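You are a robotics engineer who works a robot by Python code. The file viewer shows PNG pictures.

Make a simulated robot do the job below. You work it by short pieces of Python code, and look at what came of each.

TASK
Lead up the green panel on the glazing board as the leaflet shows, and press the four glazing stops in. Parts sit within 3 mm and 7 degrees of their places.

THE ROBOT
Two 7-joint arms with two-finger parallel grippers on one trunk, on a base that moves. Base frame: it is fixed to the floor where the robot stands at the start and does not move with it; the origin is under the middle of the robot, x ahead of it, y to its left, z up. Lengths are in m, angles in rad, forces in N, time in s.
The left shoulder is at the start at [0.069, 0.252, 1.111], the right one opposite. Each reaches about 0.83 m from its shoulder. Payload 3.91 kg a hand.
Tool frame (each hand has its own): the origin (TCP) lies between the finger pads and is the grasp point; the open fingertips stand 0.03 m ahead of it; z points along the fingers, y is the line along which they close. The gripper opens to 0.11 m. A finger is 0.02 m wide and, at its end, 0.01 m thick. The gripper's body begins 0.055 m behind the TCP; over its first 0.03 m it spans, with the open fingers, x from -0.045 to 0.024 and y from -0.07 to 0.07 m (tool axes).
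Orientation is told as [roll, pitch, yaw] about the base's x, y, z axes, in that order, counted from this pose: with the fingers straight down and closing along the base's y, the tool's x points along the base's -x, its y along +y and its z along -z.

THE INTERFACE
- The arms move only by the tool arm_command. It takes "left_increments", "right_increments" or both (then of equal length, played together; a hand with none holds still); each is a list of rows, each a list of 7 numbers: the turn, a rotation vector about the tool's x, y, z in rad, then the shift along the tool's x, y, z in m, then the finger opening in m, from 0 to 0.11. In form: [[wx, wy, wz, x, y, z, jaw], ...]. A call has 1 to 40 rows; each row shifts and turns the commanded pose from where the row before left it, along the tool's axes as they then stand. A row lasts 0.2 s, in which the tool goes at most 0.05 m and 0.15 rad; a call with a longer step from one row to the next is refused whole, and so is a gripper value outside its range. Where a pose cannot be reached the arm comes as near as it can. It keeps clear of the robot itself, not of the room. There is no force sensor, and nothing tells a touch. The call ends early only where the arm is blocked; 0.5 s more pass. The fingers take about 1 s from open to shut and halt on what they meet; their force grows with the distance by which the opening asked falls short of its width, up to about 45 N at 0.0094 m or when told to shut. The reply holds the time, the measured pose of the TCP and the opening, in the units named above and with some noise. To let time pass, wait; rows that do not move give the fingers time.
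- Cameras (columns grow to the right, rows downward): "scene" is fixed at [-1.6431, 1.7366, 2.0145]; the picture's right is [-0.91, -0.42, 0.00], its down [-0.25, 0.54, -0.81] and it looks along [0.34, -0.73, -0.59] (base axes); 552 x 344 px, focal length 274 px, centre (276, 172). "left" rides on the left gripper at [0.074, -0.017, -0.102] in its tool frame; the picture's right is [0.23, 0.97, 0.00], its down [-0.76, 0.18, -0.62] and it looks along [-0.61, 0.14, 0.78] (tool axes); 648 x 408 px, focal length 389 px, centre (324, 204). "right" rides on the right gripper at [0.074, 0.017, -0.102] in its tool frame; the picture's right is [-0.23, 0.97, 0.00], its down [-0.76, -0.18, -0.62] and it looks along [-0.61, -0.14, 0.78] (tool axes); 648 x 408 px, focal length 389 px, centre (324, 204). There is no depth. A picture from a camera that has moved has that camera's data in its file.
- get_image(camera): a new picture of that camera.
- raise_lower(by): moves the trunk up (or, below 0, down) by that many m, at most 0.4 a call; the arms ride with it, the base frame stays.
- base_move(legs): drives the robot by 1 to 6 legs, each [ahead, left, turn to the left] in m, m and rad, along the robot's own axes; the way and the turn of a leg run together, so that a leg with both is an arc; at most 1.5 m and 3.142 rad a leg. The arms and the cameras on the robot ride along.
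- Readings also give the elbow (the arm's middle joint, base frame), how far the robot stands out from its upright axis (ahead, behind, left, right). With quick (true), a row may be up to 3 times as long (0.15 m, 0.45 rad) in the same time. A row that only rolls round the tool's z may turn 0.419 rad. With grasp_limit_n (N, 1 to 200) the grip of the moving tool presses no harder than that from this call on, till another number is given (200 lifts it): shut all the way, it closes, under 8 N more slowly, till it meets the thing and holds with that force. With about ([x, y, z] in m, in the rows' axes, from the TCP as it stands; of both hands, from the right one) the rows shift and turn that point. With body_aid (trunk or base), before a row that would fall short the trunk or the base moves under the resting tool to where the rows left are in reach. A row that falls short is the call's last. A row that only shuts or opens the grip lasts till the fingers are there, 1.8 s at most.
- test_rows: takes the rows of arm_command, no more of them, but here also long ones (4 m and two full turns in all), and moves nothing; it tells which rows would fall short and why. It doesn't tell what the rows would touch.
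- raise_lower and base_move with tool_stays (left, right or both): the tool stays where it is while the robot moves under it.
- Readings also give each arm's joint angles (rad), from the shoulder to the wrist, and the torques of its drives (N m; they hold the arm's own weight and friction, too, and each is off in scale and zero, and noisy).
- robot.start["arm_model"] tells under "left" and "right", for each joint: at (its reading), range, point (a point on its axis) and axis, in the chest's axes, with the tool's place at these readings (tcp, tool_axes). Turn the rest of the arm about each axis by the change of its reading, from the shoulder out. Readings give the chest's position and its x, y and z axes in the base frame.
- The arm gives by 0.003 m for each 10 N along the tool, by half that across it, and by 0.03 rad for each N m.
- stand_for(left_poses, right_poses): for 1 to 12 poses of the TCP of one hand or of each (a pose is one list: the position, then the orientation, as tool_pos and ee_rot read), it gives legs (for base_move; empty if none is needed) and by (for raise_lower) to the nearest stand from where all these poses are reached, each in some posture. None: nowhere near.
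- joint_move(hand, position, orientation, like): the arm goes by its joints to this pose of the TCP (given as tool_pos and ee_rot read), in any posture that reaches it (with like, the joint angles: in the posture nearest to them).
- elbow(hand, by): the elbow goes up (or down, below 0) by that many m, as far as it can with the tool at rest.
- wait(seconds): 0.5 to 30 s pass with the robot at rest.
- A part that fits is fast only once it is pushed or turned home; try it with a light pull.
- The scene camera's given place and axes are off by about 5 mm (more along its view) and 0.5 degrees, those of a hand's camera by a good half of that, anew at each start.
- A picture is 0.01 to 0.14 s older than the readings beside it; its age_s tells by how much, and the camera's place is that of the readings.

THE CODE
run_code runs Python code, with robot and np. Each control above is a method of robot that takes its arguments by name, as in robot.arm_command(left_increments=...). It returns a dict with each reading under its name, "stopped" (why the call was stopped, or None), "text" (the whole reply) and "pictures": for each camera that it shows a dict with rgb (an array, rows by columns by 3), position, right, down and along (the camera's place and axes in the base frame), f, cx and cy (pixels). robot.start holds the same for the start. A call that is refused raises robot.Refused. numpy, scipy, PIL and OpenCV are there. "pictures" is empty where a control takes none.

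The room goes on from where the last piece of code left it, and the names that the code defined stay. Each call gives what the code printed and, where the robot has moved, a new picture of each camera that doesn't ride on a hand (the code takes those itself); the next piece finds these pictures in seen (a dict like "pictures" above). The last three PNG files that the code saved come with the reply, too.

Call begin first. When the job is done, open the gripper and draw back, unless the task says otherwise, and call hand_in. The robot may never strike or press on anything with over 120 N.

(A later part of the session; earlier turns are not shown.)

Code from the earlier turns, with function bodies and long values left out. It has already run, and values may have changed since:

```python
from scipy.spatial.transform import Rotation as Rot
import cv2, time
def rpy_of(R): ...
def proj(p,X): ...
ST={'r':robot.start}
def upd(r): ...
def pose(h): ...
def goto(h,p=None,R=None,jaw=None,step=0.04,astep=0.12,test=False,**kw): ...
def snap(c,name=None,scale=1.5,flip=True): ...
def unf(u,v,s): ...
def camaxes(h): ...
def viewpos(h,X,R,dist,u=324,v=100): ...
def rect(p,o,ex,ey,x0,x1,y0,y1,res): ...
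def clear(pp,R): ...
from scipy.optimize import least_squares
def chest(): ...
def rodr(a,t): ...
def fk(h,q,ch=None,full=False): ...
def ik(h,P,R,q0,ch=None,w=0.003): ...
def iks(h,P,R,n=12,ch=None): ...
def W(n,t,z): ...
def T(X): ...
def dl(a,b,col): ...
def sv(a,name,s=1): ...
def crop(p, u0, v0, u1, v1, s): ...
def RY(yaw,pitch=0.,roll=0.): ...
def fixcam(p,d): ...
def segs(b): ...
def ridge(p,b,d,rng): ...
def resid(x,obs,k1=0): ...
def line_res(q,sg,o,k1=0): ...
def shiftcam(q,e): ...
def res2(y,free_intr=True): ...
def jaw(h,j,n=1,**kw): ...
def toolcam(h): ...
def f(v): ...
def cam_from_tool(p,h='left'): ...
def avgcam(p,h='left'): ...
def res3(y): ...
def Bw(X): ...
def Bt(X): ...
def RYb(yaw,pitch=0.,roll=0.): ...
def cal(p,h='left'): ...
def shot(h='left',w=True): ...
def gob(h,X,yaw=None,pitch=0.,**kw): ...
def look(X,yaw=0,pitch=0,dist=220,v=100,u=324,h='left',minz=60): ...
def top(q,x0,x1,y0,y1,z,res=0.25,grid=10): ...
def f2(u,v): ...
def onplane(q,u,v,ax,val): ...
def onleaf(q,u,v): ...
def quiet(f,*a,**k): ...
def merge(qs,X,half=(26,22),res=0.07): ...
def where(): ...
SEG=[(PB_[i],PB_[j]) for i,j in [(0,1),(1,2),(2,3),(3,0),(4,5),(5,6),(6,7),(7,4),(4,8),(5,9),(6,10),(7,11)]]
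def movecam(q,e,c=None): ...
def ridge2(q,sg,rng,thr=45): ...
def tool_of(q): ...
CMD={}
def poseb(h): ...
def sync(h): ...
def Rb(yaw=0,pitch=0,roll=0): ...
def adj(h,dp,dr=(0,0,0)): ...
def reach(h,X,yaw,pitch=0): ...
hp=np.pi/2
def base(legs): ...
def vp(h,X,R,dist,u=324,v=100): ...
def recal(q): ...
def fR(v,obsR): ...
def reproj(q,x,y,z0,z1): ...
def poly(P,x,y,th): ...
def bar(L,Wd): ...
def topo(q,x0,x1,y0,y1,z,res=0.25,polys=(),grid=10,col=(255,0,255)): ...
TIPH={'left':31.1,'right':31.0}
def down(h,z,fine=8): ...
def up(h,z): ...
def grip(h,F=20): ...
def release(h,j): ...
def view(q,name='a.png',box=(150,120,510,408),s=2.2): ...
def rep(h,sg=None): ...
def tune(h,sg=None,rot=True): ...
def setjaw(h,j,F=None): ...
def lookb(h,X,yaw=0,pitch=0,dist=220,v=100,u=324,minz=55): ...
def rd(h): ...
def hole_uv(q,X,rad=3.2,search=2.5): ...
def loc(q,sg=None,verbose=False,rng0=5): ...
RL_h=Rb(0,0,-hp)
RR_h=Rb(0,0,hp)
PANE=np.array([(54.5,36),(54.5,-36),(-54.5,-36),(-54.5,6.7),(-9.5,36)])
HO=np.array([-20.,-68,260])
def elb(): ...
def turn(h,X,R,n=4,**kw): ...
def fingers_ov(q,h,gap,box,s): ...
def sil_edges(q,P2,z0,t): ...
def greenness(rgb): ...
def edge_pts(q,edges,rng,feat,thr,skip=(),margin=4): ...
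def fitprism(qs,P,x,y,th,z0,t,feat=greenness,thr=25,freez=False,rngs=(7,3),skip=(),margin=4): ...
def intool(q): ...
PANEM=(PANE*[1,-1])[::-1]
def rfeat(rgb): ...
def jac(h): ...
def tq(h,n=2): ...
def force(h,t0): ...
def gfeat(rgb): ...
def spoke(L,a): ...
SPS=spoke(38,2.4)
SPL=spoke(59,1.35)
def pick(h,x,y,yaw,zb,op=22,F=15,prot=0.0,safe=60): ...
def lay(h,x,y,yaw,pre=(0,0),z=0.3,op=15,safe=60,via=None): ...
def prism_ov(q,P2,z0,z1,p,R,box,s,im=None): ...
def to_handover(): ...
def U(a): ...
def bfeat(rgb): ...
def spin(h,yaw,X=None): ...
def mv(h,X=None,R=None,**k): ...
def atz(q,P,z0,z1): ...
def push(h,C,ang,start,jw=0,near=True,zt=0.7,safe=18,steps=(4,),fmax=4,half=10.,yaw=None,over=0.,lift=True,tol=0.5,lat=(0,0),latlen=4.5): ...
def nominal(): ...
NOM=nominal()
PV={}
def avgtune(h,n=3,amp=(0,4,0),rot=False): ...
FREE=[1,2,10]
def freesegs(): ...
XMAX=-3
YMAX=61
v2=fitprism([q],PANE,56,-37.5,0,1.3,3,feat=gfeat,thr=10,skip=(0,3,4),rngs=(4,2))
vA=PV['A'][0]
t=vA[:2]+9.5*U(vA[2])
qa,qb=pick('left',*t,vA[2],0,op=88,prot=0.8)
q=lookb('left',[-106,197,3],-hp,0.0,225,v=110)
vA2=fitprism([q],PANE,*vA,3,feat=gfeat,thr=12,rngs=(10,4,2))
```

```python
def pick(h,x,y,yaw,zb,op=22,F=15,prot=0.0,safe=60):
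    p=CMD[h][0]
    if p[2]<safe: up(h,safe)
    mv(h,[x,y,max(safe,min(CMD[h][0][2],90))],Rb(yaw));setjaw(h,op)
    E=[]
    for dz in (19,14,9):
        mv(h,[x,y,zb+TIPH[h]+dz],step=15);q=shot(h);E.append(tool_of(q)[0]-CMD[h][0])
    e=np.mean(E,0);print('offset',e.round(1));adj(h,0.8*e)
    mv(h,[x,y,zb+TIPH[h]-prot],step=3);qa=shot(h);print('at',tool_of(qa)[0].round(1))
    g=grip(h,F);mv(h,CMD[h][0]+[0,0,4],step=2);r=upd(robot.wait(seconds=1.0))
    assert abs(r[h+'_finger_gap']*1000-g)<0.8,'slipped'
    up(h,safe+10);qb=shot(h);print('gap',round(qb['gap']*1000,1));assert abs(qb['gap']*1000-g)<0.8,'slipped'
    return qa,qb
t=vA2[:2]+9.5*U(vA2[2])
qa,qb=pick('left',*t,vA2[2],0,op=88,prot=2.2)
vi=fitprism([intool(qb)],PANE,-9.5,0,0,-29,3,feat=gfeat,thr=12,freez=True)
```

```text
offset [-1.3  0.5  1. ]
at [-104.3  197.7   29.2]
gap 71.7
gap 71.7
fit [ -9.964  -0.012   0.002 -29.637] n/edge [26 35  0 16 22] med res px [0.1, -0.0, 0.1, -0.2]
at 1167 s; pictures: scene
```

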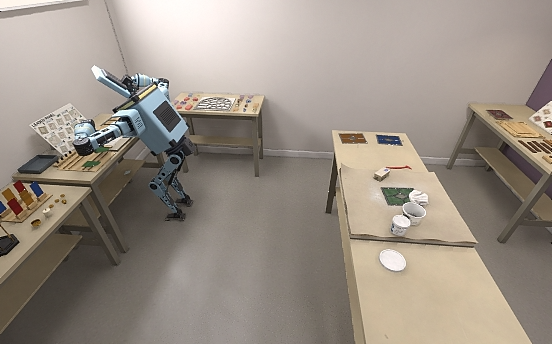

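```python
mv('left',[-80,100,90],Rb(),step=20)
mv('left',[-90,60,90],Rb(-hp),step=25,astep=0.1);mv('left',[-106.2,17.5,80],Rb(-np.pi),step=25,astep=0.1)
q=shot('left');print(q['gap']);assert q['gap']>0.07
vi=fitprism([intool(q)],PANE,-10,0,0,-29.5,3,feat=gfeat,thr=12,freez=True)
FREE=[1,2]
mv('left',[-106.2,17.5,48],step=10);avgtune('left',2,(0,0,5))
mv('left',[-106.2,17.5,35],step=4);rep('left')
mv('left',[-106.2,17.5,31.3],step=2);rep('left')
setjaw('left',77);up('left',70);setjaw('left',110)
q=loc(lookb('left',[-95,20,3],-hp,0.1,225,v=112),verbose=True)
v3=fitprism([q],PANE,-96,17.5,np.pi,0,3,feat=gfeat,thr=10)
sv(topo(q,-165,10,-50,95,3,0.3,[poly(PANE,*v3[:3])]),'a.png')
```

```text
0.0717
fit [ -9.856   0.019   0.003 -29.61 ] n/edge [26 34  0 16 22] med res px [0.0, 0.0, 0.1, -0.2]
left avg offset [-0.3 -0.5 -0.3 -2.2  2.5  4.6]
cmd [-106.2   17.5   35. ] n 32 tcp [-106.3    17.11   35.11] drot [-2.5  1.6  5.5] gap 71.7 tq [12.7  0.5  5.7  0.8  0.  -0.2 -0. ]
cmd [-106.2   17.5   31.3] n 30 tcp [-105.85   17.06   31.66] drot [-1.3  2.3  5.3] gap 71.7 tq [12.7 -0.2  5.4  1.  -0.  -0.1 -0.1]
loc n 53 2 corr [-0.15  0.21 -0.1 ] [ 0.2 -0.2 -1.2] tcp [-99.02  28.92 106.41] rpy [-0.0028  0.1009 -1.57  ]
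fit [-96.026  16.93    3.149  -0.   ] n/edge [26 41  0 15 23] med res px [-0.1, -0.3, -0.7, -0.6]
at 1190 s; pictures: scene, a.png
```

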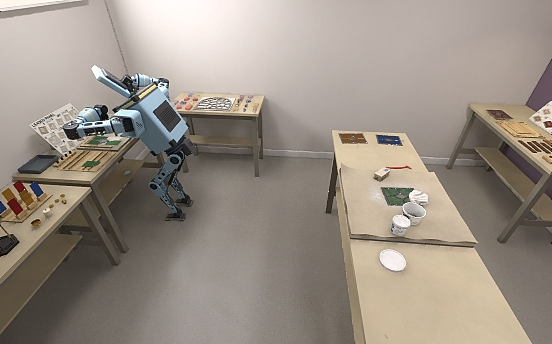

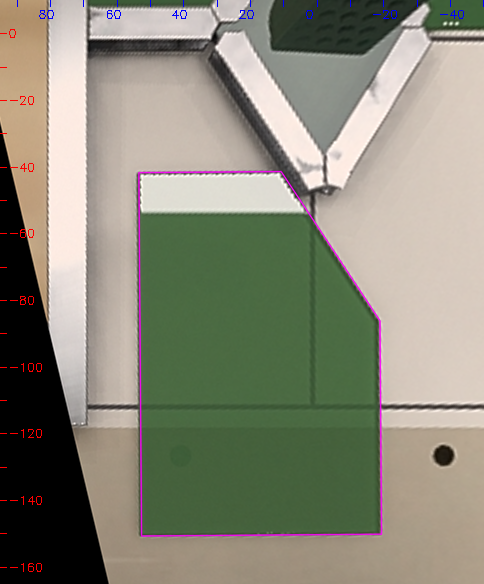

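```python
adj('left',[0,0,0],[-1,1,2])
q=push('left',(-100,1.6),hp,25,jw=6,yaw=-hp,steps=(12,6,3),zt=0.5)
setjaw('left',110)
q=loc(lookb('left',[-95,35,3],-hp,0.1,225,v=112),verbose=True)
v3=fitprism([q],PANE,-96,37.5,np.pi,1,3,feat=gfeat,thr=10,skip=(1,))
sv(topo(q,-165,10,-20,95,3,0.35,[poly(PANE,*v3[:3])]),'a.png')
```

```text
push n 20 (cmd,F,pos,side,z): [(-12.0, 0.1, -11.2, 0.5, 0.7), (-6.0, 0.5, -5.3, 0.3, 0.2), (-3.0, 0.4, -2.4, 0.5, 0.7), (-1.5, 0.2, -0.6, 0.7, 0.6), (-0.5, 0.2, 0.5, 0.8, 0.8)]
loc n 57 1 corr [-0.09  0.15 -0.09] [ 0.2 -0.4 -0.9] tcp [-100.07   44.37  106.23] rpy [-0.0018  0.0997 -1.5695]
fit [-96.113  38.725   3.15    1.   ] n/edge [26  0  0 14 23] med res px [-0.0, -0.1, 0.0]
at 1216 s; pictures: scene, a.png
```

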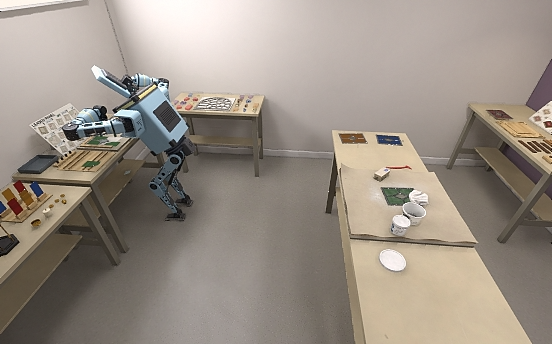

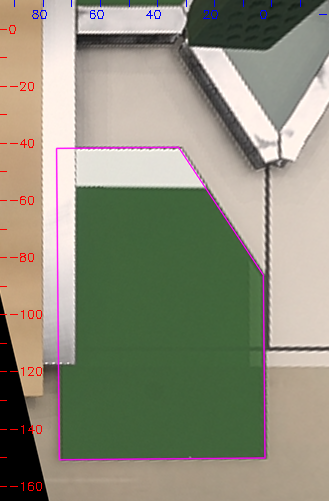

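```python
mv('left',[-60,270,170],Rb())
mv('right',[-100,-200,110],Rb());mv('right',[-160,0,70],Rb())
YMAX=-4
q=push('right',(-110.5,38.5),0,44,jw=30,near=False,steps=(25,12,6,3),zt=0.6)
mv('right',[-100,-100,90]);mv('right',[-60,-330,150])
mv('left',[-60,60,110],Rb(-hp))
FREE=[1,2,9,10]
q=loc(lookb('left',[-60,15,3],-hp,0.15,240,v=112),verbose=True)
v3=fitprism([q],PANE,-56,38,np.pi,1.3,3,feat=gfeat,thr=10,skip=(1,2,3),rngs=(4,2))
sv(topo(q,-130,55,-50,90,7.5,0.25,[atz(q,poly(PANE,*v3[:3]),4,7.5)]+[NOM[k] for k in('TL','BR','TR','BL','sL','bL')]),'a.png')
```

```text
push n 70 (cmd,F,pos,side,z): [(-25.0, 0.1, -24.2, -0.3, 0.5), (-12.0, 0.0, -11.0, -0.0, 0.8), (-6.0, -0.1, -5.8, 0.0, 0.8), (-3.0, 0.1, -2.4, 0.4, 0.8), (-1.5, -0.0, -1.5, 0.5, 0.8), (-0.5, -0.1, -0.2, 0.0, 0.8)]
loc n 55 4 corr [ 0.68 -0.62  0.56] [-1.3 -0.9 -0.9] tcp [-66.32  23.58 119.91] rpy [ 0.0015  0.1505 -1.5737]
fit [-55.566  37.932   3.145   1.3  ] n/edge [24  0  0  0 23] med res px [0.0, -0.0]
at 1251 s; pictures: scene, a.png
```

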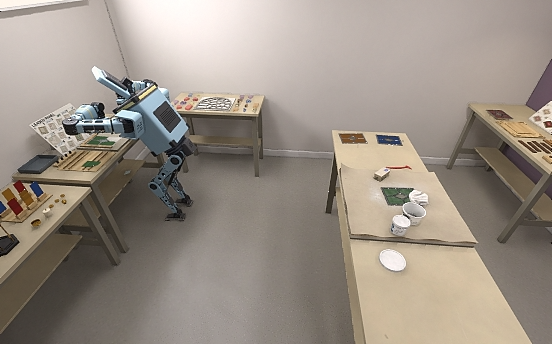

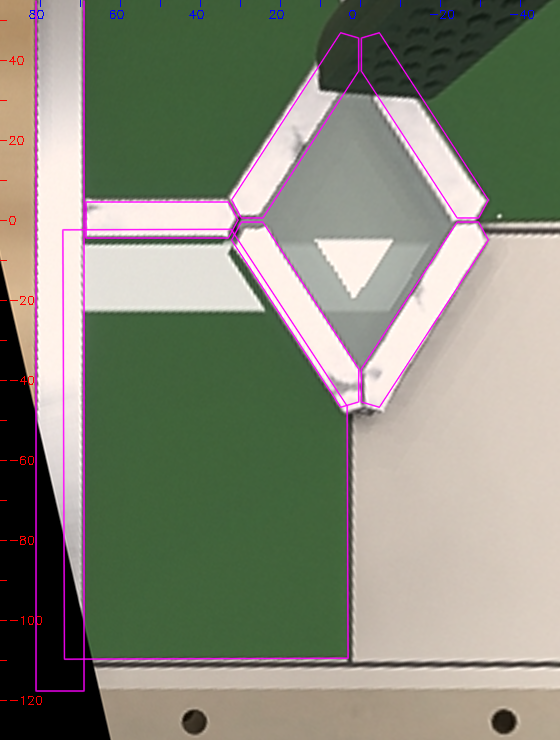

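```python
mv('left',[-60,270,170],Rb());setjaw('right',100)
q=lookb('right',[1,-362,7],-hp,0.15,185,v=105)
a=topo(q,-20,20,-400,-325,7.5,0.15,[poly(SPL,0.8,-362,1.40)])
TV=[lookb('right',[-77,-278,-2],yaw,pit,180,v=105) for yaw,pit in((0,-0.1),(-np.pi,-0.1),(-hp,0.1))]
def zoom(q,X,w=45,s=5):
    u=np.array([648,408])-proj(q,X);u0,v0=int(u[0])-w,int(u[1])-w;print('origin',u0,v0,'scale',s);return crop(q,u0,v0,u0+2*w,v0+2*w,s)
sv(a,'a.png');sv(np.hstack([zoom(q,[-77,-278,-2],50,4.5) for q in TV]),'b.png')
```

```text
origin 274 255 scale 4.5
origin 276 250 scale 4.5
origin 277 253 scale 4.5
at 1272 s; pictures: scene, a.png, b.png
```

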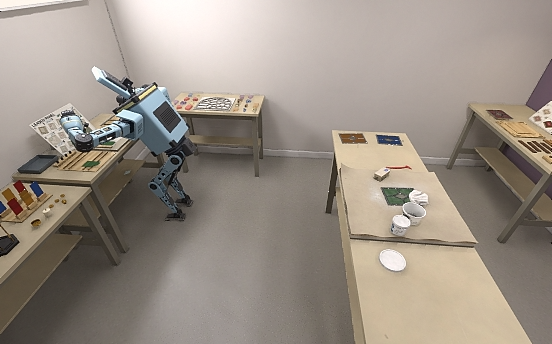

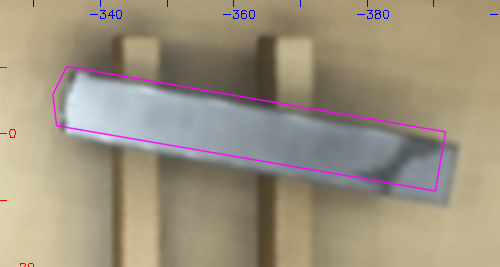

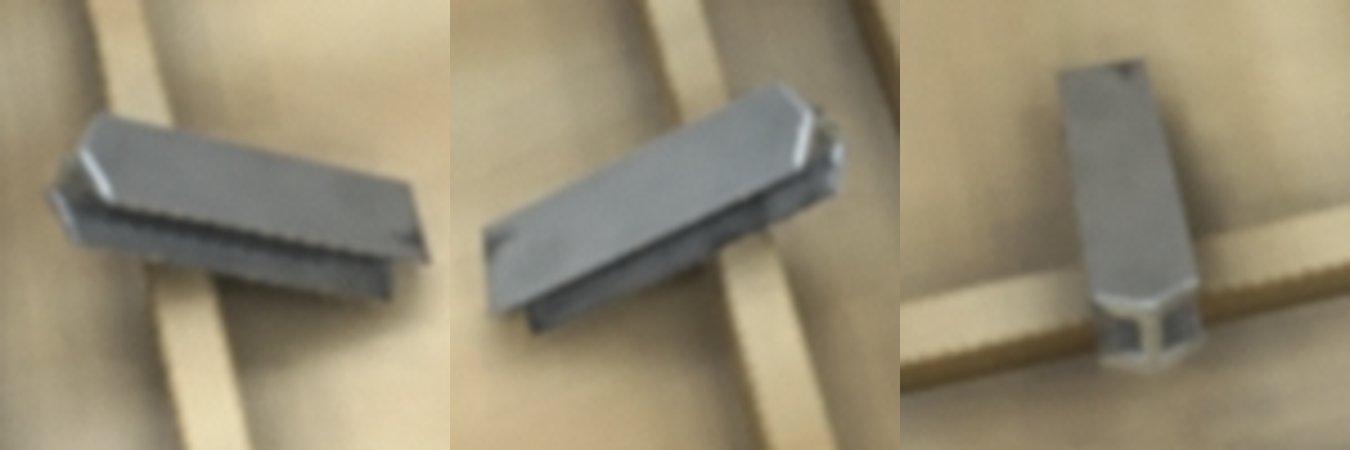

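```python
org=[(274,255),(276,250),(277,253)]
Pm=np.array([(19,0,7.5),(16.6,-4.5,7.5),(16.6,4.5,7.5),(-19,-4.5,7.5),(-19,4.5,7.5)])  # tip, +x shoulder, -x shoulder, +x flat, -x flat
px=[[(80,150),(103,113),(110,202),(410,183),(431,265)],[(362,110),(352,166),(332,82),(43,314),(33,231)],[(247,307),(192,296),(297,279),(158,68),(243,58)]]
def f(v):
    X=Pm@Rot.from_euler('xyz',v[3:]).as_matrix().T+v[:3]
    return np.concatenate([(proj(q,X)-(np.array([648,408])-(np.array(p)/4.5+o))).ravel() for q,p,o in zip(TV,px,org)])
s=least_squares(f,[-77,-278,-4,0,-0.5,1.35]);vT=s.x;print(vT,np.abs(s.fun).max())
RT=Rot.from_euler('xyz',vT[3:]).as_matrix();print(np.array([(-19,-4.5,0),(-19,4.5,0),(19,0,0)])@RT.T+vT[:3])
qa,qb=pick('right',-0.7,-363.7,1.39-np.pi,0,op=24,prot=0.4)
sv(topo(intool(qb),-38,38,-20,20,-23.5,0.15,[poly(SPL,0,0,np.pi)]),'a.png')
```

```text
[ -77.127  -277.1797   -1.7011    0.0264   -0.571     1.4734] 1.0685036242697947
[[ -74.198  -293.463   -12.0706]
 [ -83.1648 -292.7161  -11.8704]
 [ -75.5726 -261.2699    8.5683]]
offset [ 0.5 -0.3 -0.4]
at [   0.4 -363.6   31.7]
gap 8.6
gap 8.6
at 1293 s; pictures: scene, a.png
```

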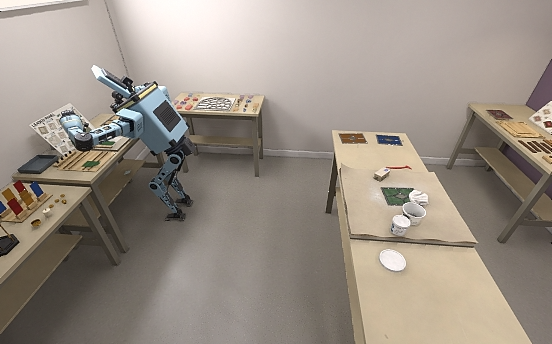

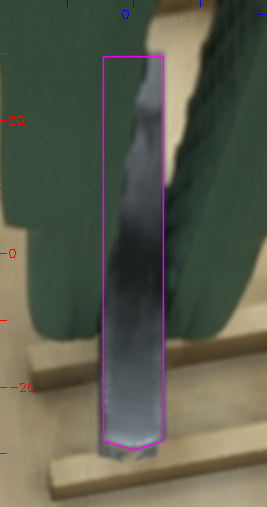

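```python
FREE=[1,2,9]
mv('right',[-40,-200,85],Rb(-hp-0.6))
q=lay('right',-77.9,-19,-np.pi,op=15,z=0.4)
up('right',65);setjaw('right',80)
mv('right',[-80,-10,75],Rb(-hp));q=loc(shot('right'),verbose=True)
sv(topo(q,-120,-35,-40,10,7.5,0.17,[poly(SPL,-78.4,-19,0),NOM['BR'],NOM['BL']]),'a.png')
```

```text
cmd [-77.9 -19.   44. ] n 51 tcp [-77.83 -20.2   43.57] drot [ 7.4 -1.   2.2] gap 8.6 tq [11.7 -1.4 11.2  0.3 -0.  -0.   0.4]
cmd [-77.9 -19.   33.4] n 53 tcp [-78.14 -18.53  33.65] drot [ 7.7 -0.6  1.7] gap 8.6 tq [11.5 -2.  11.1  0.5 -0.  -0.   0.4]
cmd [-77.9 -19.   31.4] n 52 tcp [-77.44 -19.01  31.22] drot [ 7.4 -1.4  2. ] gap 8.6 tq [11.1 -2.6 10.7  1.  -0.  -0.1  0.4]
loc n 45 3 corr [-0.24 -0.19  0.47] [-0.3 -0.4  0.7] tcp [-79.91 -10.14  74.64] rpy [-0.0017  0.0063 -1.5691]
at 1310 s; pictures: scene, a.png
```

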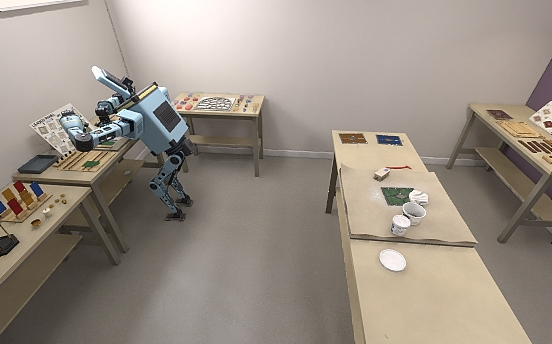

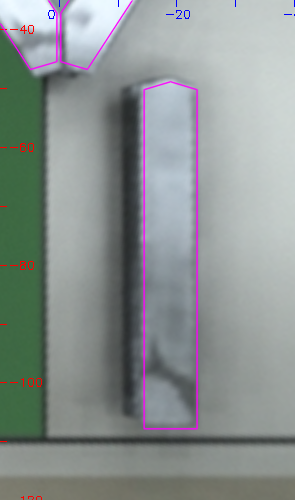

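```python
q=push('right',(-76.2,-4.5),hp,23,jw=14,yaw=-hp,steps=(8,4.5,3),lat=(-1.9,0))
up('right',70);setjaw('right',80)
mv('right',[-80,-10,75],Rb(-hp));q=loc(shot('right'),verbose=True)
a=topo(q,-120,-35,-20,20,7.5,0.17,[NOM['sB'],NOM['BR'],NOM['BL']])
# tilted spoke: tool forward = toward the flat end
RT=Rot.from_euler('xyz',[0,vT[4],vT[5]]).as_matrix();Rg=RT@Rb(np.pi)
G=vT[:3]+RT@[-4.5,0,31.0-0.5];nz=RT[:,2];print(G,rpy_of(Rg))
mv('right',[-77,-250,100],Rb(vT[5]-np.pi));setjaw('right',24)
print(mv('right',G+40*nz,Rg,test=True))
mv('right',G+40*nz,Rg);mv('right',G+14*nz,step=10);avgtune('right',3,4*nz,rot=True)
q=shot('right')
X=np.c_[SPS,np.full(5,7.5)]@RT.T+vT[:3];box=(250,200,410,400);b=crop(q,*box,2.5).copy()
cv2.polylines(b,[np.round(((np.array([648,408])-proj(q,X)-box[:2])*2.5-.5)*16).astype(np.int32)],True,(255,0,255),1,cv2.LINE_AA,4)
sv(np.hstack([a,b]),'a.png');elb()
```

```text
push n 44 (cmd,F,pos,side,z): [(-8.0, -0.1, -8.5, 2.2, 1.0), (-4.5, -0.3, -4.9, 2.6, 0.9), (-3.0, -0.1, -3.4, 1.9, 1.0), (-1.5, -0.1, -1.3, 1.0, 1.0), (-0.5, 0.1, -0.2, 0.1, 0.9)]
loc n 49 3 corr [ 0.35  0.22 -0.56] [ 0.3 -0.1  0.5] tcp [-80.2  -10.39  75.17] rpy [-0.0003  0.0049 -1.5679]
[ -79.0981 -297.3548   21.5278] [-0.      0.571  -1.6682]
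every row is in reach
right avg offset [ 1.1  0.6 -0.9  2.6  0.   5.4]
elbows [-274.  475.  282.] [-268. -658.  213.]
at 1350 s; pictures: scene, a.png
```

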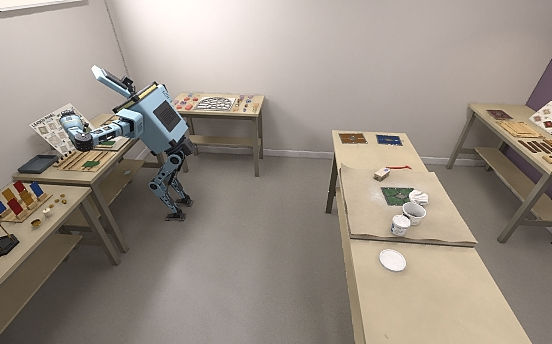

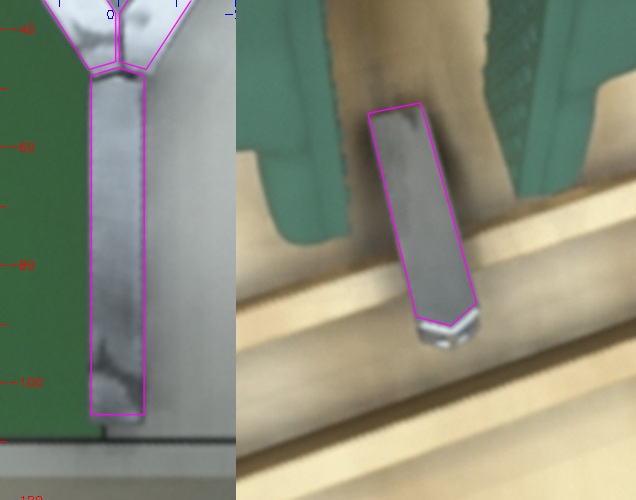

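```python
G=vT[:3]+RT@[-8.0,0,31.0-0.3]
mv('right',G+9*nz,step=4);setjaw('right',20);mv('right',G,step=3);rep('right')
g=grip('right',15)
mv('right',G+5*nz,step=2);mv('right',G+[0,0,45],step=10)
mv('right',[-60,-250,90],Rb(-hp))
q=shot('right');print(q['gap'])
sv(np.hstack([topo(intool(q),-35,25,-20,20,-23.5,0.12,[poly(SPS,-8,0,np.pi)]),crop(q,230,158,430,408,2)]),'a.png')
```

```text
cmd [ -79.4 -300.4   19.8] n 0 tcp [ -79.69 -300.92   19.5 ] drot [ 4.5  0.2 -2.4] gap 19.9 tq [ 6.4  3.   9.1  1.6  0.  -0.5  0.3]
gap 8.9
0.0089
at 1358 s; pictures: scene, a.png
```

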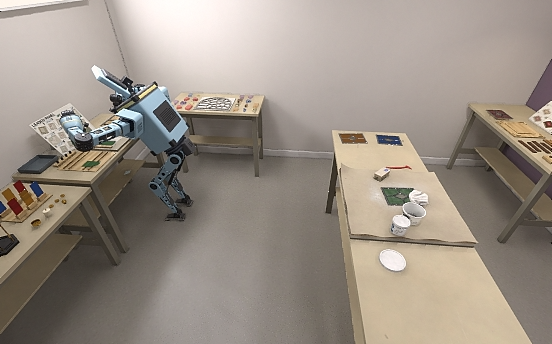

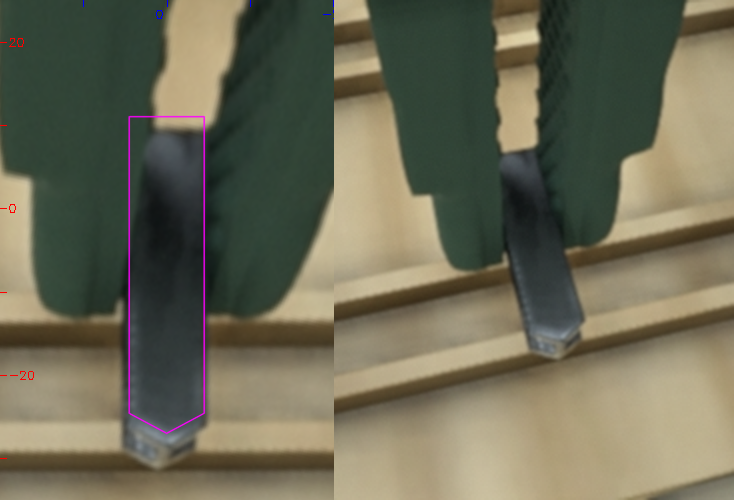

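```python
FREE=[1,2]
adj('right',[0,0,0],[0,2,-3])
q=lay('right',-19,-61.2,-hp,op=15,z=0.4)
up('right',65);setjaw('right',80)
mv('right',[-20,-55,75],Rb(0));q=loc(shot('right'),verbose=True)
sv(topo(q,-35,15,-85,-15,7.5,0.15,[poly(SPS,-19,-51.8,hp),NOM['BR'],NOM['TR']]),'a.png')
```

```text
cmd [-19.  -61.2  44. ] n 71 tcp [-20.   -61.57  44.52] drot [ 2.8 -0.7  6.3] gap 8.9 tq [12.3 -1.5 11.2  0.8 -0.1 -0.1  0.4]
cmd [-19.  -61.2  33.4] n 70 tcp [-18.81 -61.7   33.29] drot [ 2.9 -0.3  5.8] gap 8.9 tq [12.7 -1.3 10.8  1.1 -0.  -0.   0.4]
cmd [-19.  -61.2  31.4] n 70 tcp [-18.88 -60.64  31.72] drot [ 2.3 -0.5  6.1] gap 8.9 tq [12.4 -1.5 11.2  0.8  0.  -0.1  0.3]
loc n 19 0 corr [ 0.   -0.39  0.08] [-0.2 -0.  -0.1] tcp [-19.98 -54.54  74.01] rpy [0.0011 0.0032 0.0034]
at 1373 s; pictures: scene, a.png
```

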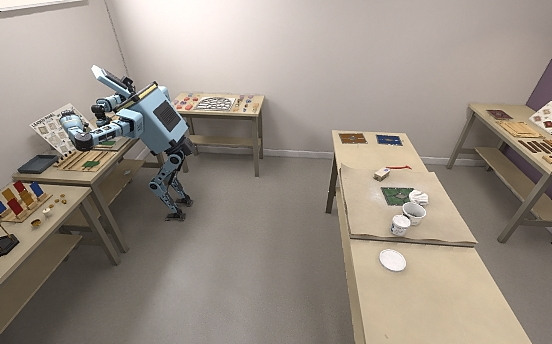

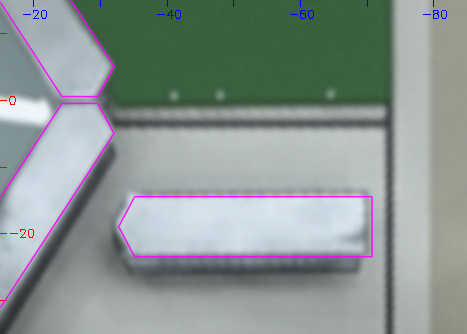

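```python
XMAX=-30
q=push('right',(-4.5,-50),-0.02,23,jw=4,yaw=-np.pi,steps=(8,5,3),lat=(0,-2.1),latlen=5)
mv('right',[-30,-120,100]);mv('right',[-60,-350,160],Rb())
XMAX=-8
mv('left',[-60,60,110],Rb(-hp))
q=loc(lookb('left',[-50,-25,3],-hp,0.15,235,v=112),verbose=True)
sv(topo(q,-130,55,-95,45,7.5,0.22,[NOM[k] for k in('TL','BR','TR','BL','sR','sB')]),'a.png')
```

```text
push n 28 (cmd,F,pos,side,z): [(-8.0, 0.1, -7.7, -1.2, 0.8), (-5.0, 0.2, -5.1, -1.4, 0.9), (-3.0, 0.2, -2.2, -1.1, 0.8), (-1.5, 0.4, -1.3, -0.5, 0.7), (-0.5, 0.1, -0.5, 0.6, 0.6)]
loc n 53 2 corr [-0.5   0.22  0.24] [-0.1  0.1 -1.1] tcp [-56.13 -17.9  113.78] rpy [-0.0026  0.1501 -1.5749]
at 1412 s; pictures: scene, a.png
```

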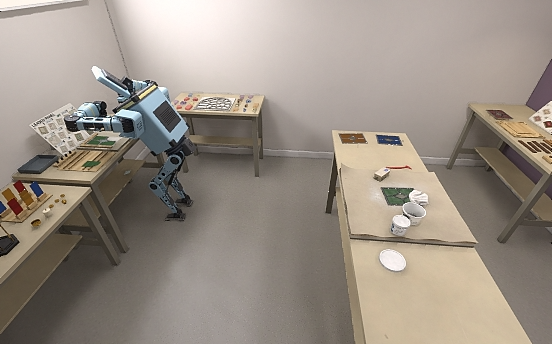

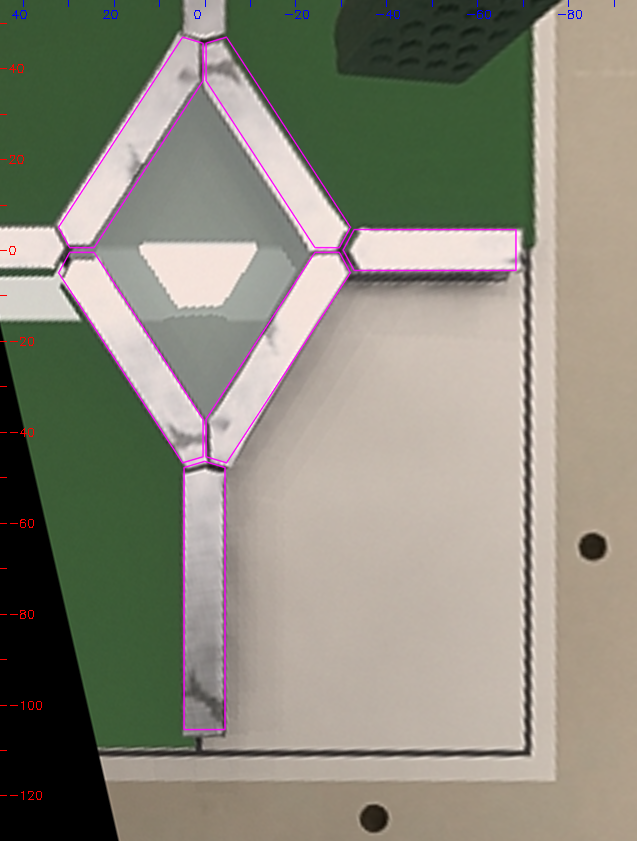

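```python
mv('left',[-60,250,110],Rb())
vD_=PV['D'][0];t=vD_[:2]+4.0*U(vD_[2])
qa,qb=pick('left',*t,vD_[2],0,op=88,prot=4.5)
vi=fitprism([intool(qb)],PANE,-4,0,0,-26.6,3,feat=gfeat,thr=12,freez=True)
mv('left',[-60,280,150],step=25);mv('left',[-20,150,230],Rb(),step=30)
turn('left',HO,RL_h,astep=0.1)
mv('right',[-10,-300,230],Rb(),step=35);setjaw('right',90)
turn('right',HO+[23.5,-100,0],RR_h);elb()
mv('right',HO+[23.5,-68,0],step=10)
avgtune('right',3,(0,-5,0),rot=True);avgtune('left',3,(0,5,0),rot=True)
q=shot('left');vl=fitprism([intool(q)],PANE,*vi,3,freez=True,thr=15)
q2_=shot('right');vr=fitprism([intool(q2_)],PANEM,vl[0]-23.5,0,0,-(68+vl[3]+3),3,freez=True,thr=15,rngs=(10,4,3))
sv(np.hstack([fingers_ov(q,'right',90,(130,130,540,408),1.6),crop(q2_,130,130,500,408,1.6)]),'a.png')
```

```text
offset [ 1.   0.6 -0.1]
at [-107.7  331.8   27. ]
gap 71.7
gap 71.7
fit [ -2.618   0.045   0.    -26.778] n/edge [26 37  0 19 16] med res px [0.1, -0.0, 0.1, -0.2]
elbows [-148.  387.  170.] [-172. -589.  160.]
right avg offset [-1.1  0.4 -0.3  0.3  0.8 -0.6]
left avg offset [-0.6 -0.  -1.1  4.6  5.6 -0. ]
fit [ -2.563   0.156  -0.002 -26.692] n/edge [26 38  0 19 23] med res px [0.0, 0.1, 0.1, -0.0]
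fit [-26.531  -1.754   0.006 -46.979] n/edge [ 4  0 18 26 12] med res px [0.2, 0.1, -0.0, 0.0]
at 1455 s; pictures: scene, a.png
```

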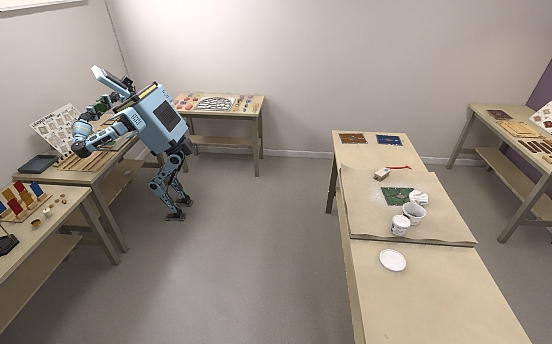

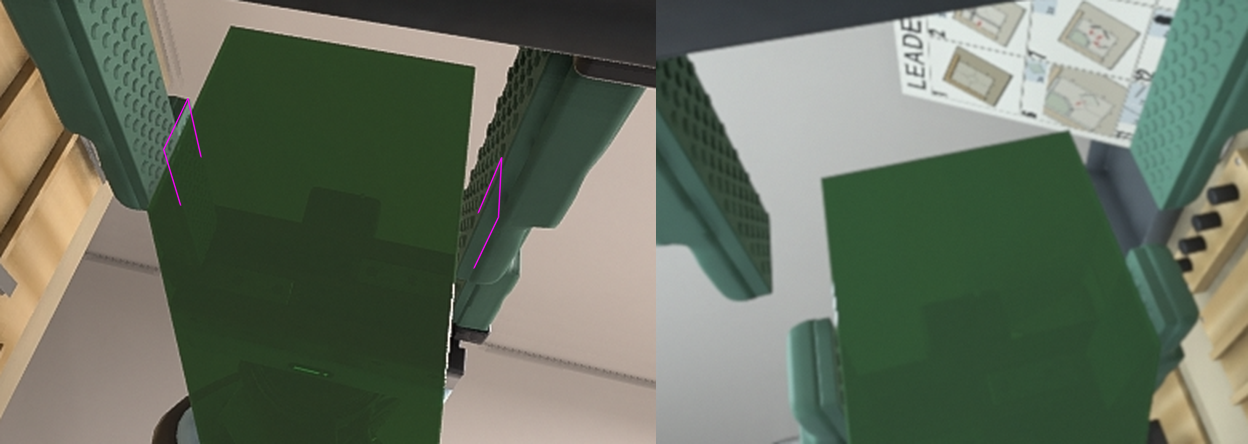

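```python
mv('right',CMD['right'][0]+[0.3,17.0,-1.6],step=3)
q2_=shot('right');vr=fitprism([intool(q2_)],PANEM,-26.5,0,0,-30,3,freez=True,thr=15,rngs=(6,3))
q=shot('left');vl=fitprism([intool(q)],PANE,*vl,3,freez=True,thr=15)
view(q2_,box=(130,130,500,408),s=1.8)
```

```text
fit [-26.181   0.177   0.007 -30.421] n/edge [ 3  0 22 26 14] med res px [-0.1, 0.0, 0.0, 0.0]
fit [ -2.549   0.15   -0.002 -26.706] n/edge [26 38  0 17 23] med res px [0.0, 0.1, 0.1, -0.0]
at 1457 s; pictures: scene, a.png
```

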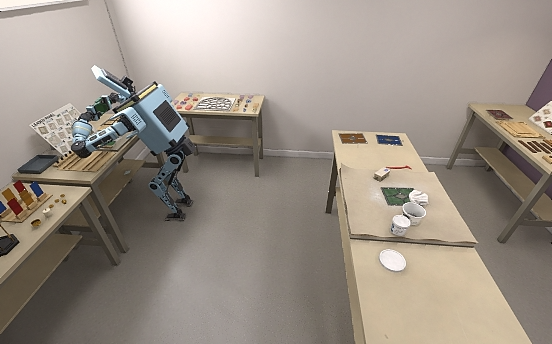

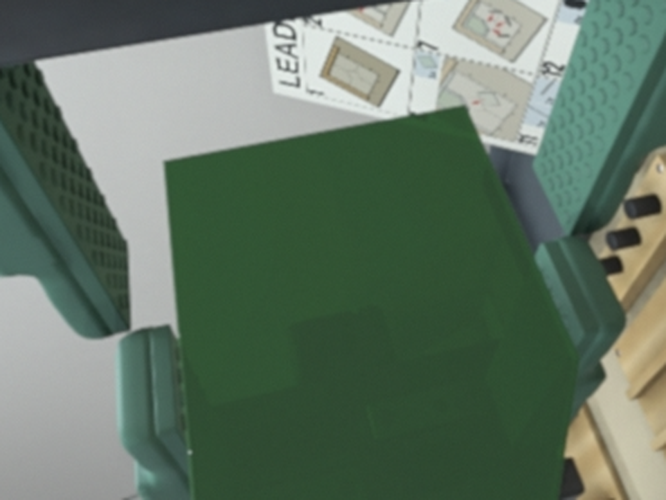

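```python
mv('right',CMD['right'][0]+[0,1.2,0],step=2)
g=grip('right',18);assert 70<g<74
q2_=shot('right');vr=fitprism([intool(q2_)],PANEM,-26.5,0,0,-30,3,freez=True,thr=15,rngs=(6,3))
assert vr[3]>-30.6
setjaw('left',90)
mv('left',HO+[0,15,0],step=4);mv('left',HO+[0,70,0],step=20)
turn('left',[-40,270,220],Rb())
turn('right',[-20,-160,150],Rb(),astep=0.08)
q2_=shot('right');print(q2_['gap']);vr=fitprism([intool(q2_)],PANEM,-26.5,0,0,-30,3,freez=True,thr=15,rngs=(6,3))
mv('right',[-50,-130,90],Rb(-hp),step=20,astep=0.08);mv('right',[-92,-57,80],Rb(-np.pi),step=20,astep=0.08)
q2_=shot('right');print(q2_['gap']);vr=fitprism([intool(q2_)],PANEM,-26.5,0,0,-30,3,freez=True,thr=15,rngs=(6,3))
view(q2_,box=(130,130,520,408),s=1.6)
```

```text
gap 71.5
fit [-26.17   -0.282   0.005 -28.97 ] n/edge [ 4  0 12 26 21] med res px [1.1, 0.1, 0.0, 0.0]
0.0715
fit [-26.532   0.005   0.002 -28.509] n/edge [ 7  0 18 26 15] med res px [-0.1, 0.0, -0.0, 0.1]
0.0715
fit [-26.554  -0.005   0.002 -28.437] n/edge [ 8  0 18 26 14] med res px [-0.2, 0.0, -0.0, 0.1]
at 1483 s; pictures: scene, a.png
```

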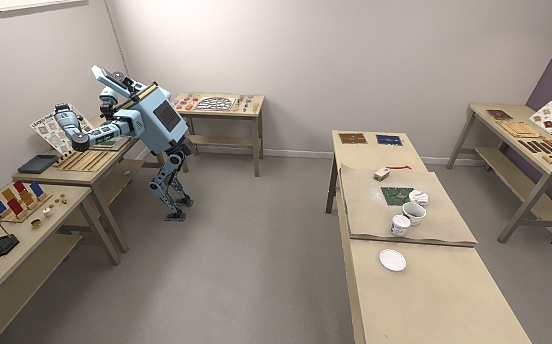

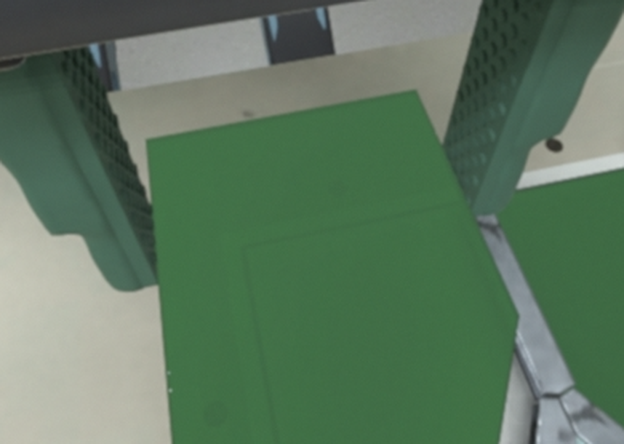

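```python
FREE=[2];YMAX=-12
mv('right',[-91.4,-57,50],step=10);avgtune('right',3,(0,0,4),rot=True)
mv('right',[-91.4,-57,42],step=4);rep('right')
mv('right',[-91.4,-57,34],step=3);rep('right')
mv('right',[-91.4,-57,31.0],step=2);rep('right')
setjaw('right',77);up('right',70);setjaw('right',110)
q=loc(lookb('right',[-70,-55,3],-hp,0.1,225,v=112),verbose=True)
v4=fitprism([q],PANEM,-64.5,-57,np.pi,0,3,feat=gfeat,thr=10)
sv(topo(q,-135,15,-105,20,3,0.3,[poly(PANEM,*v4[:3])]),'a.png')
```

```text
right avg offset [-0.4 -0.6 -0.8  2.  -1.4  4.6]
cmd [-91.4 -57.   42. ] n 0 tcp [-91.5  -55.73  42.89] drot [ 2.  -0.6  4.2] gap 71.5 tq [11.1  2.1  8.8 -3.3 -0.   0.   0.4]
cmd [-91.4 -57.   34. ] n 0 tcp [-91.43 -56.8   33.55] drot [ 1.  -1.5  5.1] gap 71.5 tq [10.6  2.4  8.3 -3.4 -0.1 -0.   0.4]
cmd [-91.4 -57.   31. ] n 0 tcp [-91.1  -56.79  30.29] drot [ 1.8 -1.8  5.4] gap 71.5 tq [10.3  1.9  8.2 -3.1 -0.  -0.   0.4]
loc n 1 2 corr [ 0.06 -0.18  0.38] [-0.1  0.   0.9] tcp [-64.98 -45.96 106.92] rpy [ 0.0028  0.0984 -1.5696]
fit [-65.198 -56.826   3.149  -0.   ] n/edge [19 14 41 14 23] med res px [-0.4, -0.0, -0.9, -1.0, -0.3]
at 1499 s; pictures: scene, a.png
```

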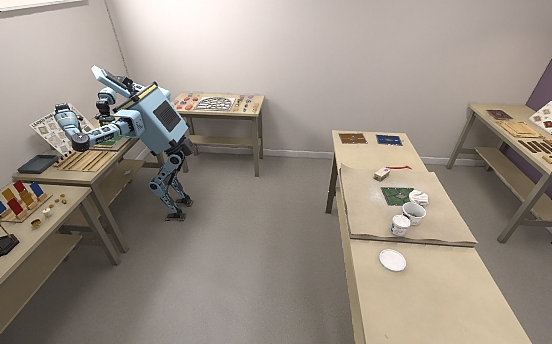

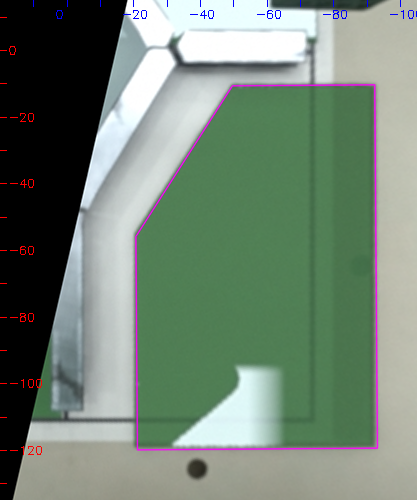

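```python
FREE=[]
q=push('right',(-72,-73.6),hp,23.5,jw=40,yaw=-hp,steps=(12,6,3),zt=0.5)
q=push('right',(-110.5,-40),0,14,jw=30,near=False,steps=(6,3),zt=0.5)
mv('right',[-100,-120,100]);mv('right',[-60,-350,160],Rb())
setjaw('left',110);mv('left',[-60,60,110],Rb(-hp))
q=loc(lookb('left',[-50,-25,3],-hp,0.15,235,v=112),verbose=True)
v4=fitprism([q],PANEM,-56,-37.5,np.pi,1.3,3,feat=gfeat,thr=10,skip=(0,1,4),rngs=(5,2))
sv(topo(q,-130,55,-95,45,7.5,0.22,[atz(q,poly(PANEM,*v4[:3]),4.3,7.5)]+[NOM[k] for k in('TL','BR','TR','BL','sR','sB')]),'a.png')
```

```text
push n 20 (cmd,F,pos,side,z): [(-12.0, -0.1, -13.1, 0.5, 0.6), (-6.0, -0.2, -6.5, 0.2, 0.9), (-3.0, -0.2, -3.9, -0.4, 1.0), (-1.5, 0.2, -2.5, -0.4, 1.0), (-0.5, -0.1, -1.0, -0.3, 1.1), (0.2, 0.5, -0.1, -0.2, 1.0)]
push n 20 (cmd,F,pos,side,z): [(-6.0, -0.0, -6.1, 0.1, 0.2), (-3.0, 0.4, -2.5, 0.5, 0.3), (-1.5, 0.1, -1.5, -0.4, 0.4), (-0.5, -0.2, 0.0, -0.2, 0.4)]
loc n 0 2 corr [ 0.23 -0.21 -0.54] [ 0.  -0.3 -0.3] tcp [-55.04 -18.21 114.78] rpy [ 0.0047  0.1465 -1.5712]
fit [-55.441 -39.783   3.136   1.3  ] n/edge [ 0  0 39 26  0] med res px [-0.0, 0.0]
at 1546 s; pictures: scene, a.png
```

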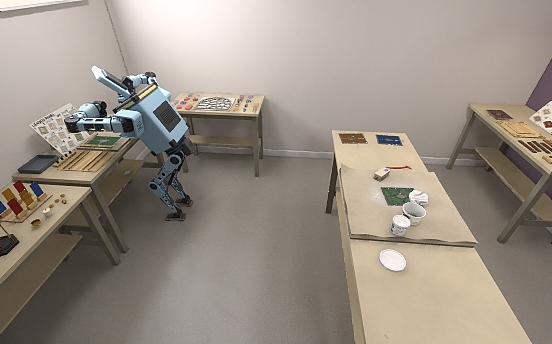

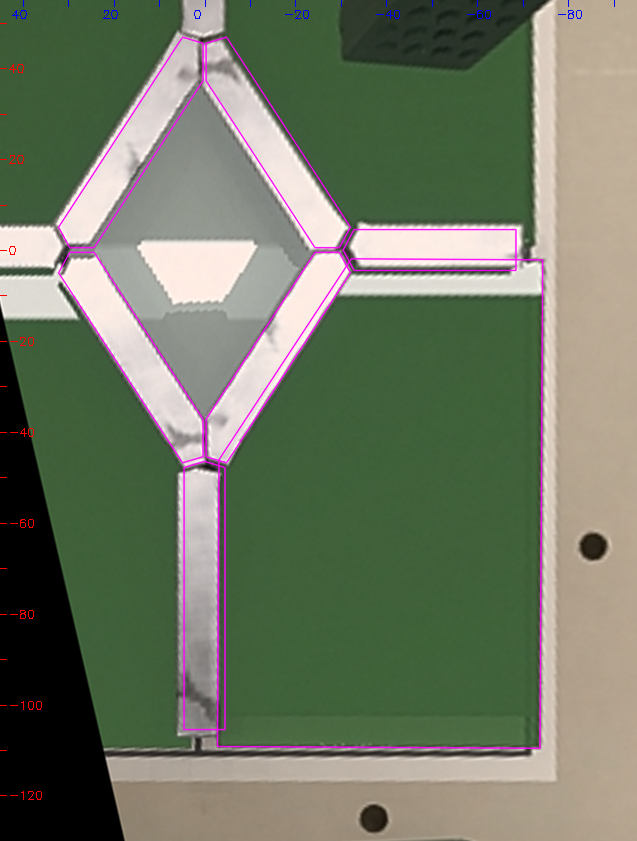

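```python
q=push('left',(-60,-72.6),hp,8,jw=56,yaw=-hp,steps=(4,2.5),zt=0.5,tol=0.3)
setjaw('left',110)
q=loc(lookb('left',[-50,-25,3],-hp,0.15,235,v=112),verbose=True)
v4=fitprism([q],PANEM,-56,-37,np.pi,1.3,3,feat=gfeat,thr=10,skip=(0,1,4),rngs=(5,2))
sv(topo(q,-130,55,-95,45,7.5,0.22,[atz(q,poly(PANEM,*v4[:3]),4.3,7.5)]+[NOM[k] for k in('TL','BR','TR','BL','sR','sB')]),'a.png')
```

```text
push n 20 (cmd,F,pos,side,z): [(-4.0, 0.4, -4.5, 0.2, 0.2), (-2.5, 0.4, -3.0, -0.1, 0.3), (-1.5, 2.4, -2.5, -0.1, 0.3), (-0.5, 2.1, -1.0, -0.7, 0.2), (0.2, 2.0, -1.0, -0.6, 0.2), (0.9, 2.4, -0.6, -0.5, 0.2), (1.3, 2.8, -0.3, -0.4, 0.2)]
loc n 0 2 corr [ 0.21 -0.47 -0.11] [-0.6 -0.5 -1. ] tcp [-55.67 -18.06 115.09] rpy [ 0.0039  0.146  -1.5688]
fit [-57.347 -35.992   3.146   1.3  ] n/edge [ 0  0 38 26  0] med res px [-0.0, -0.0]
at 1569 s; pictures: scene, a.png
```

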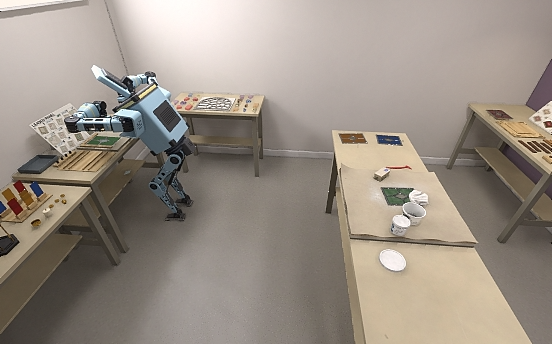

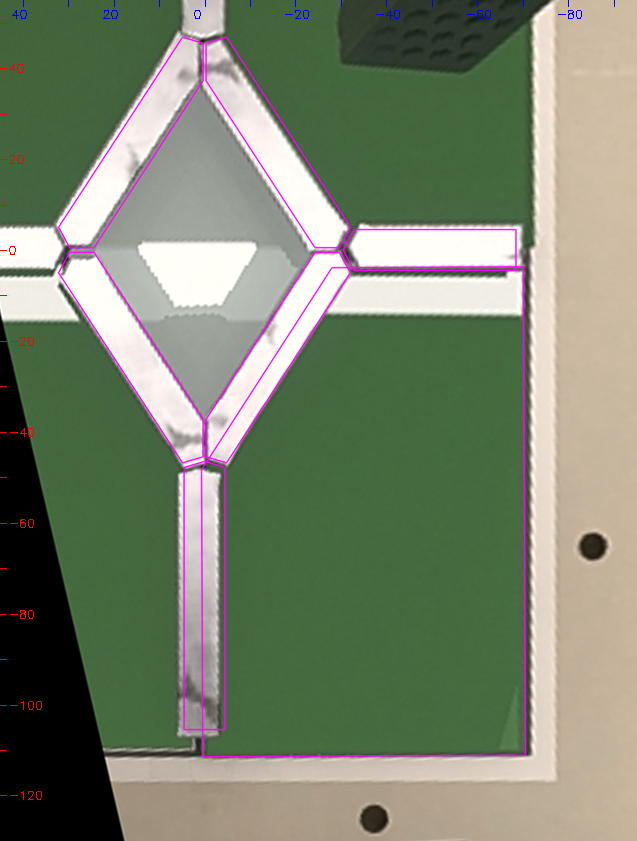

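```python
mv('left',[-60,270,170],Rb())
mv('right',[-110,-150,90],Rb())
q=push('right',(-110.0,-38),0,7,jw=36,near=False,steps=(3,),zt=0.8,tol=0.3)
mv('right',[-100,-120,100]);mv('right',[-60,-350,160],Rb())
mv('left',[-60,60,110],Rb(-hp))
q=loc(lookb('left',[-50,-25,3],-hp,0.15,235,v=112),verbose=True)
v4=fitprism([q],PANEM,-56,-37,np.pi,1.3,3,feat=gfeat,thr=10,skip=(0,1,4),rngs=(5,2))
sv(topo(q,-130,55,-95,45,7.5,0.22,[atz(q,poly(PANEM,*v4[:3]),4.3,7.5)]+[NOM[k] for k in('TL','BR','TR','BL','sR','sB')]),'a.png')
```

```text
push n 20 (cmd,F,pos,side,z): [(-3.0, -0.0, -3.0, -0.5, 0.6), (-1.5, 0.4, -1.0, -0.3, 0.6), (-0.5, 0.2, -0.1, -0.2, 0.6)]
loc n 0 2 corr [-0.15 -0.41 -0.11] [-0.3  0.  -0.4] tcp [-56.03 -18.31 114.92] rpy [ 0.0018  0.1514 -1.5742]
fit [-55.083 -36.579   3.135   1.3  ] n/edge [ 0  0 38 26  0] med res px [0.0, -0.1]
at 1595 s; pictures: scene, a.png
```

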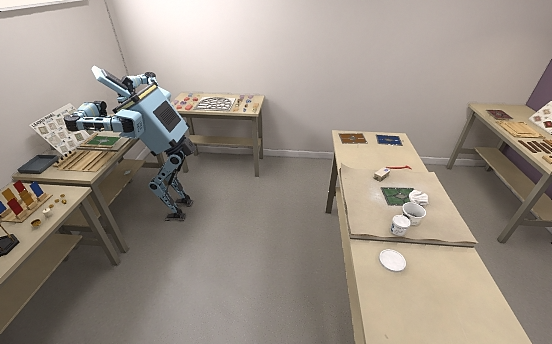

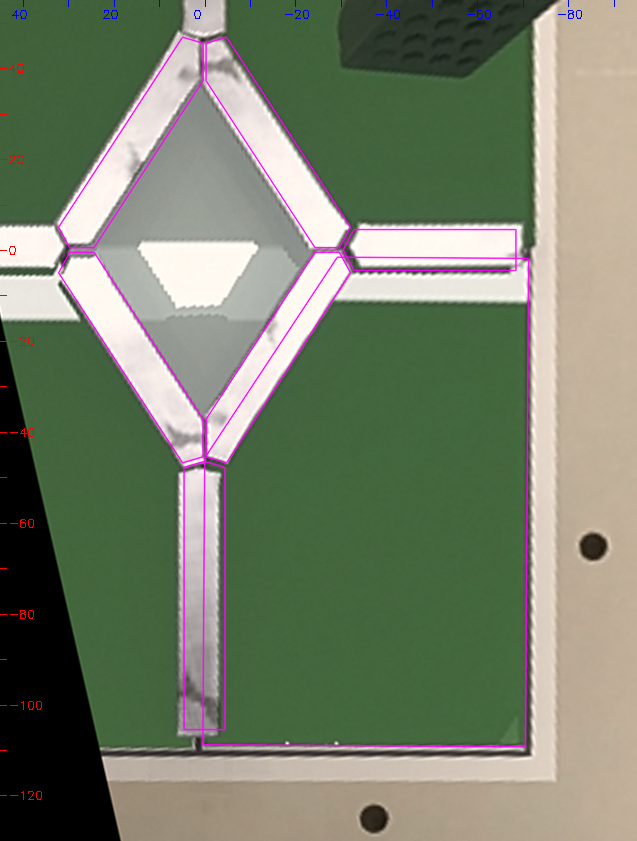

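```python
mv('left',[-60,270,170],Rb());setjaw('right',90)
mv('right',[120,-330,110],Rb(-hp))
qa=lookb('right',[191,-270,7],-hp,0.1,185,v=105)
qb=lookb('right',[191,-475,7],-hp,0.1,185,v=105)
Pq=poly(bar(235.5,12),191.3,-372.5,hp+0.004)
sv(np.hstack([topo(qa,170,210,-300,-235,7.5,0.13,[Pq]),topo(qb,170,210,-510,-445,7.5,0.13,[Pq])]),'a.png')
```

```text
at 1607 s; pictures: scene, a.png
```

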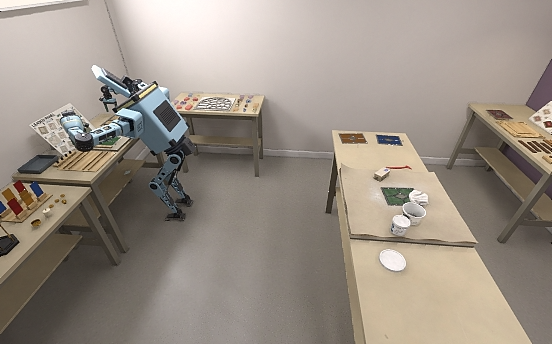

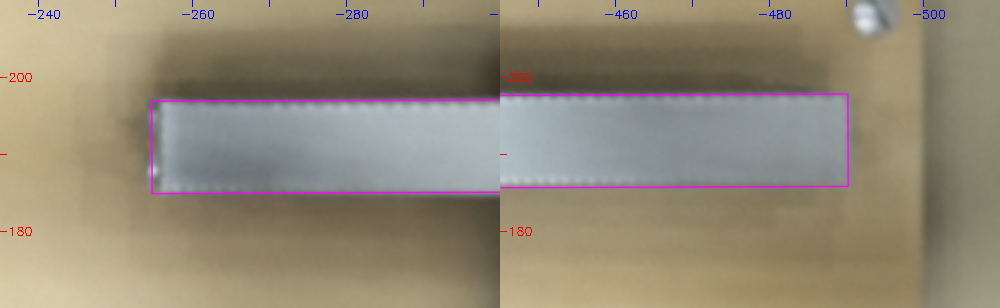

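```python
qa,qb=pick('right',191.3,-373,-hp+0.004,0,op=28,F=20,prot=1.6)
mv('right',[20,-310,90],step=25)
mv('right',[-3,-200,85],Rb(0),step=25,astep=0.1)
q=lay('right',-0.6,-97,0,pre=(-3,0),z=0.3,op=18)
up('right',70);setjaw('right',90)
qa=loc(lookb('right',[100,-90,7],0,0.15,185,v=105),verbose=True)
qb=loc(lookb('right',[-100,-80,7],0,0.15,190,v=105),verbose=True)
Pq=poly(bar(235.5,12),-0.6,-97,0)
sv(np.hstack([topo(qa,75,130,-125,-55,7.5,0.15,[Pq,NOM['bT']]),topo(qb,-135,-80,-125,-55,7.5,0.15,[Pq])]),'a.png')
```

```text
offset [-0.4 -0.6  0.4]
at [ 192.4 -373.    29.1]
gap 11.2
gap 11.2
cmd [ -3.6 -97.   44. ] n 0 tcp [ -1.41 -96.7   42.81] drot [ 0.1  1.6 -5.5] gap 11.2 tq [12.6 -0.1 11.  -1.5 -0.   0.   0.4]
cmd [ -3.6 -97.   33.3] n 0 tcp [ -2.23 -96.41  32.71] drot [-0.3  2.5 -6. ] gap 11.2 tq [12.9 -0.7 10.4 -1.1 -0.  -0.   0.4]
cmd [ -0.6 -97.   31.3] n 0 tcp [ -0.22 -96.2   31.35] drot [-0.8  2.1 -6.5] gap 11.2 tq [12.4 -0.  10.2 -1.5 -0.   0.1  0.4]
loc n 0 0 corr [0. 0. 0.] [0. 0. 0.] tcp [111.25 -88.75  72.69] rpy [-0.0026  0.15    0.0014]
loc n 0 0 corr [0. 0. 0.] [0. 0. 0.] tcp [-90.58 -78.8   77.1 ] rpy [-0.0008  0.1502  0.0023]
at 1643 s; pictures: scene, a.png
```

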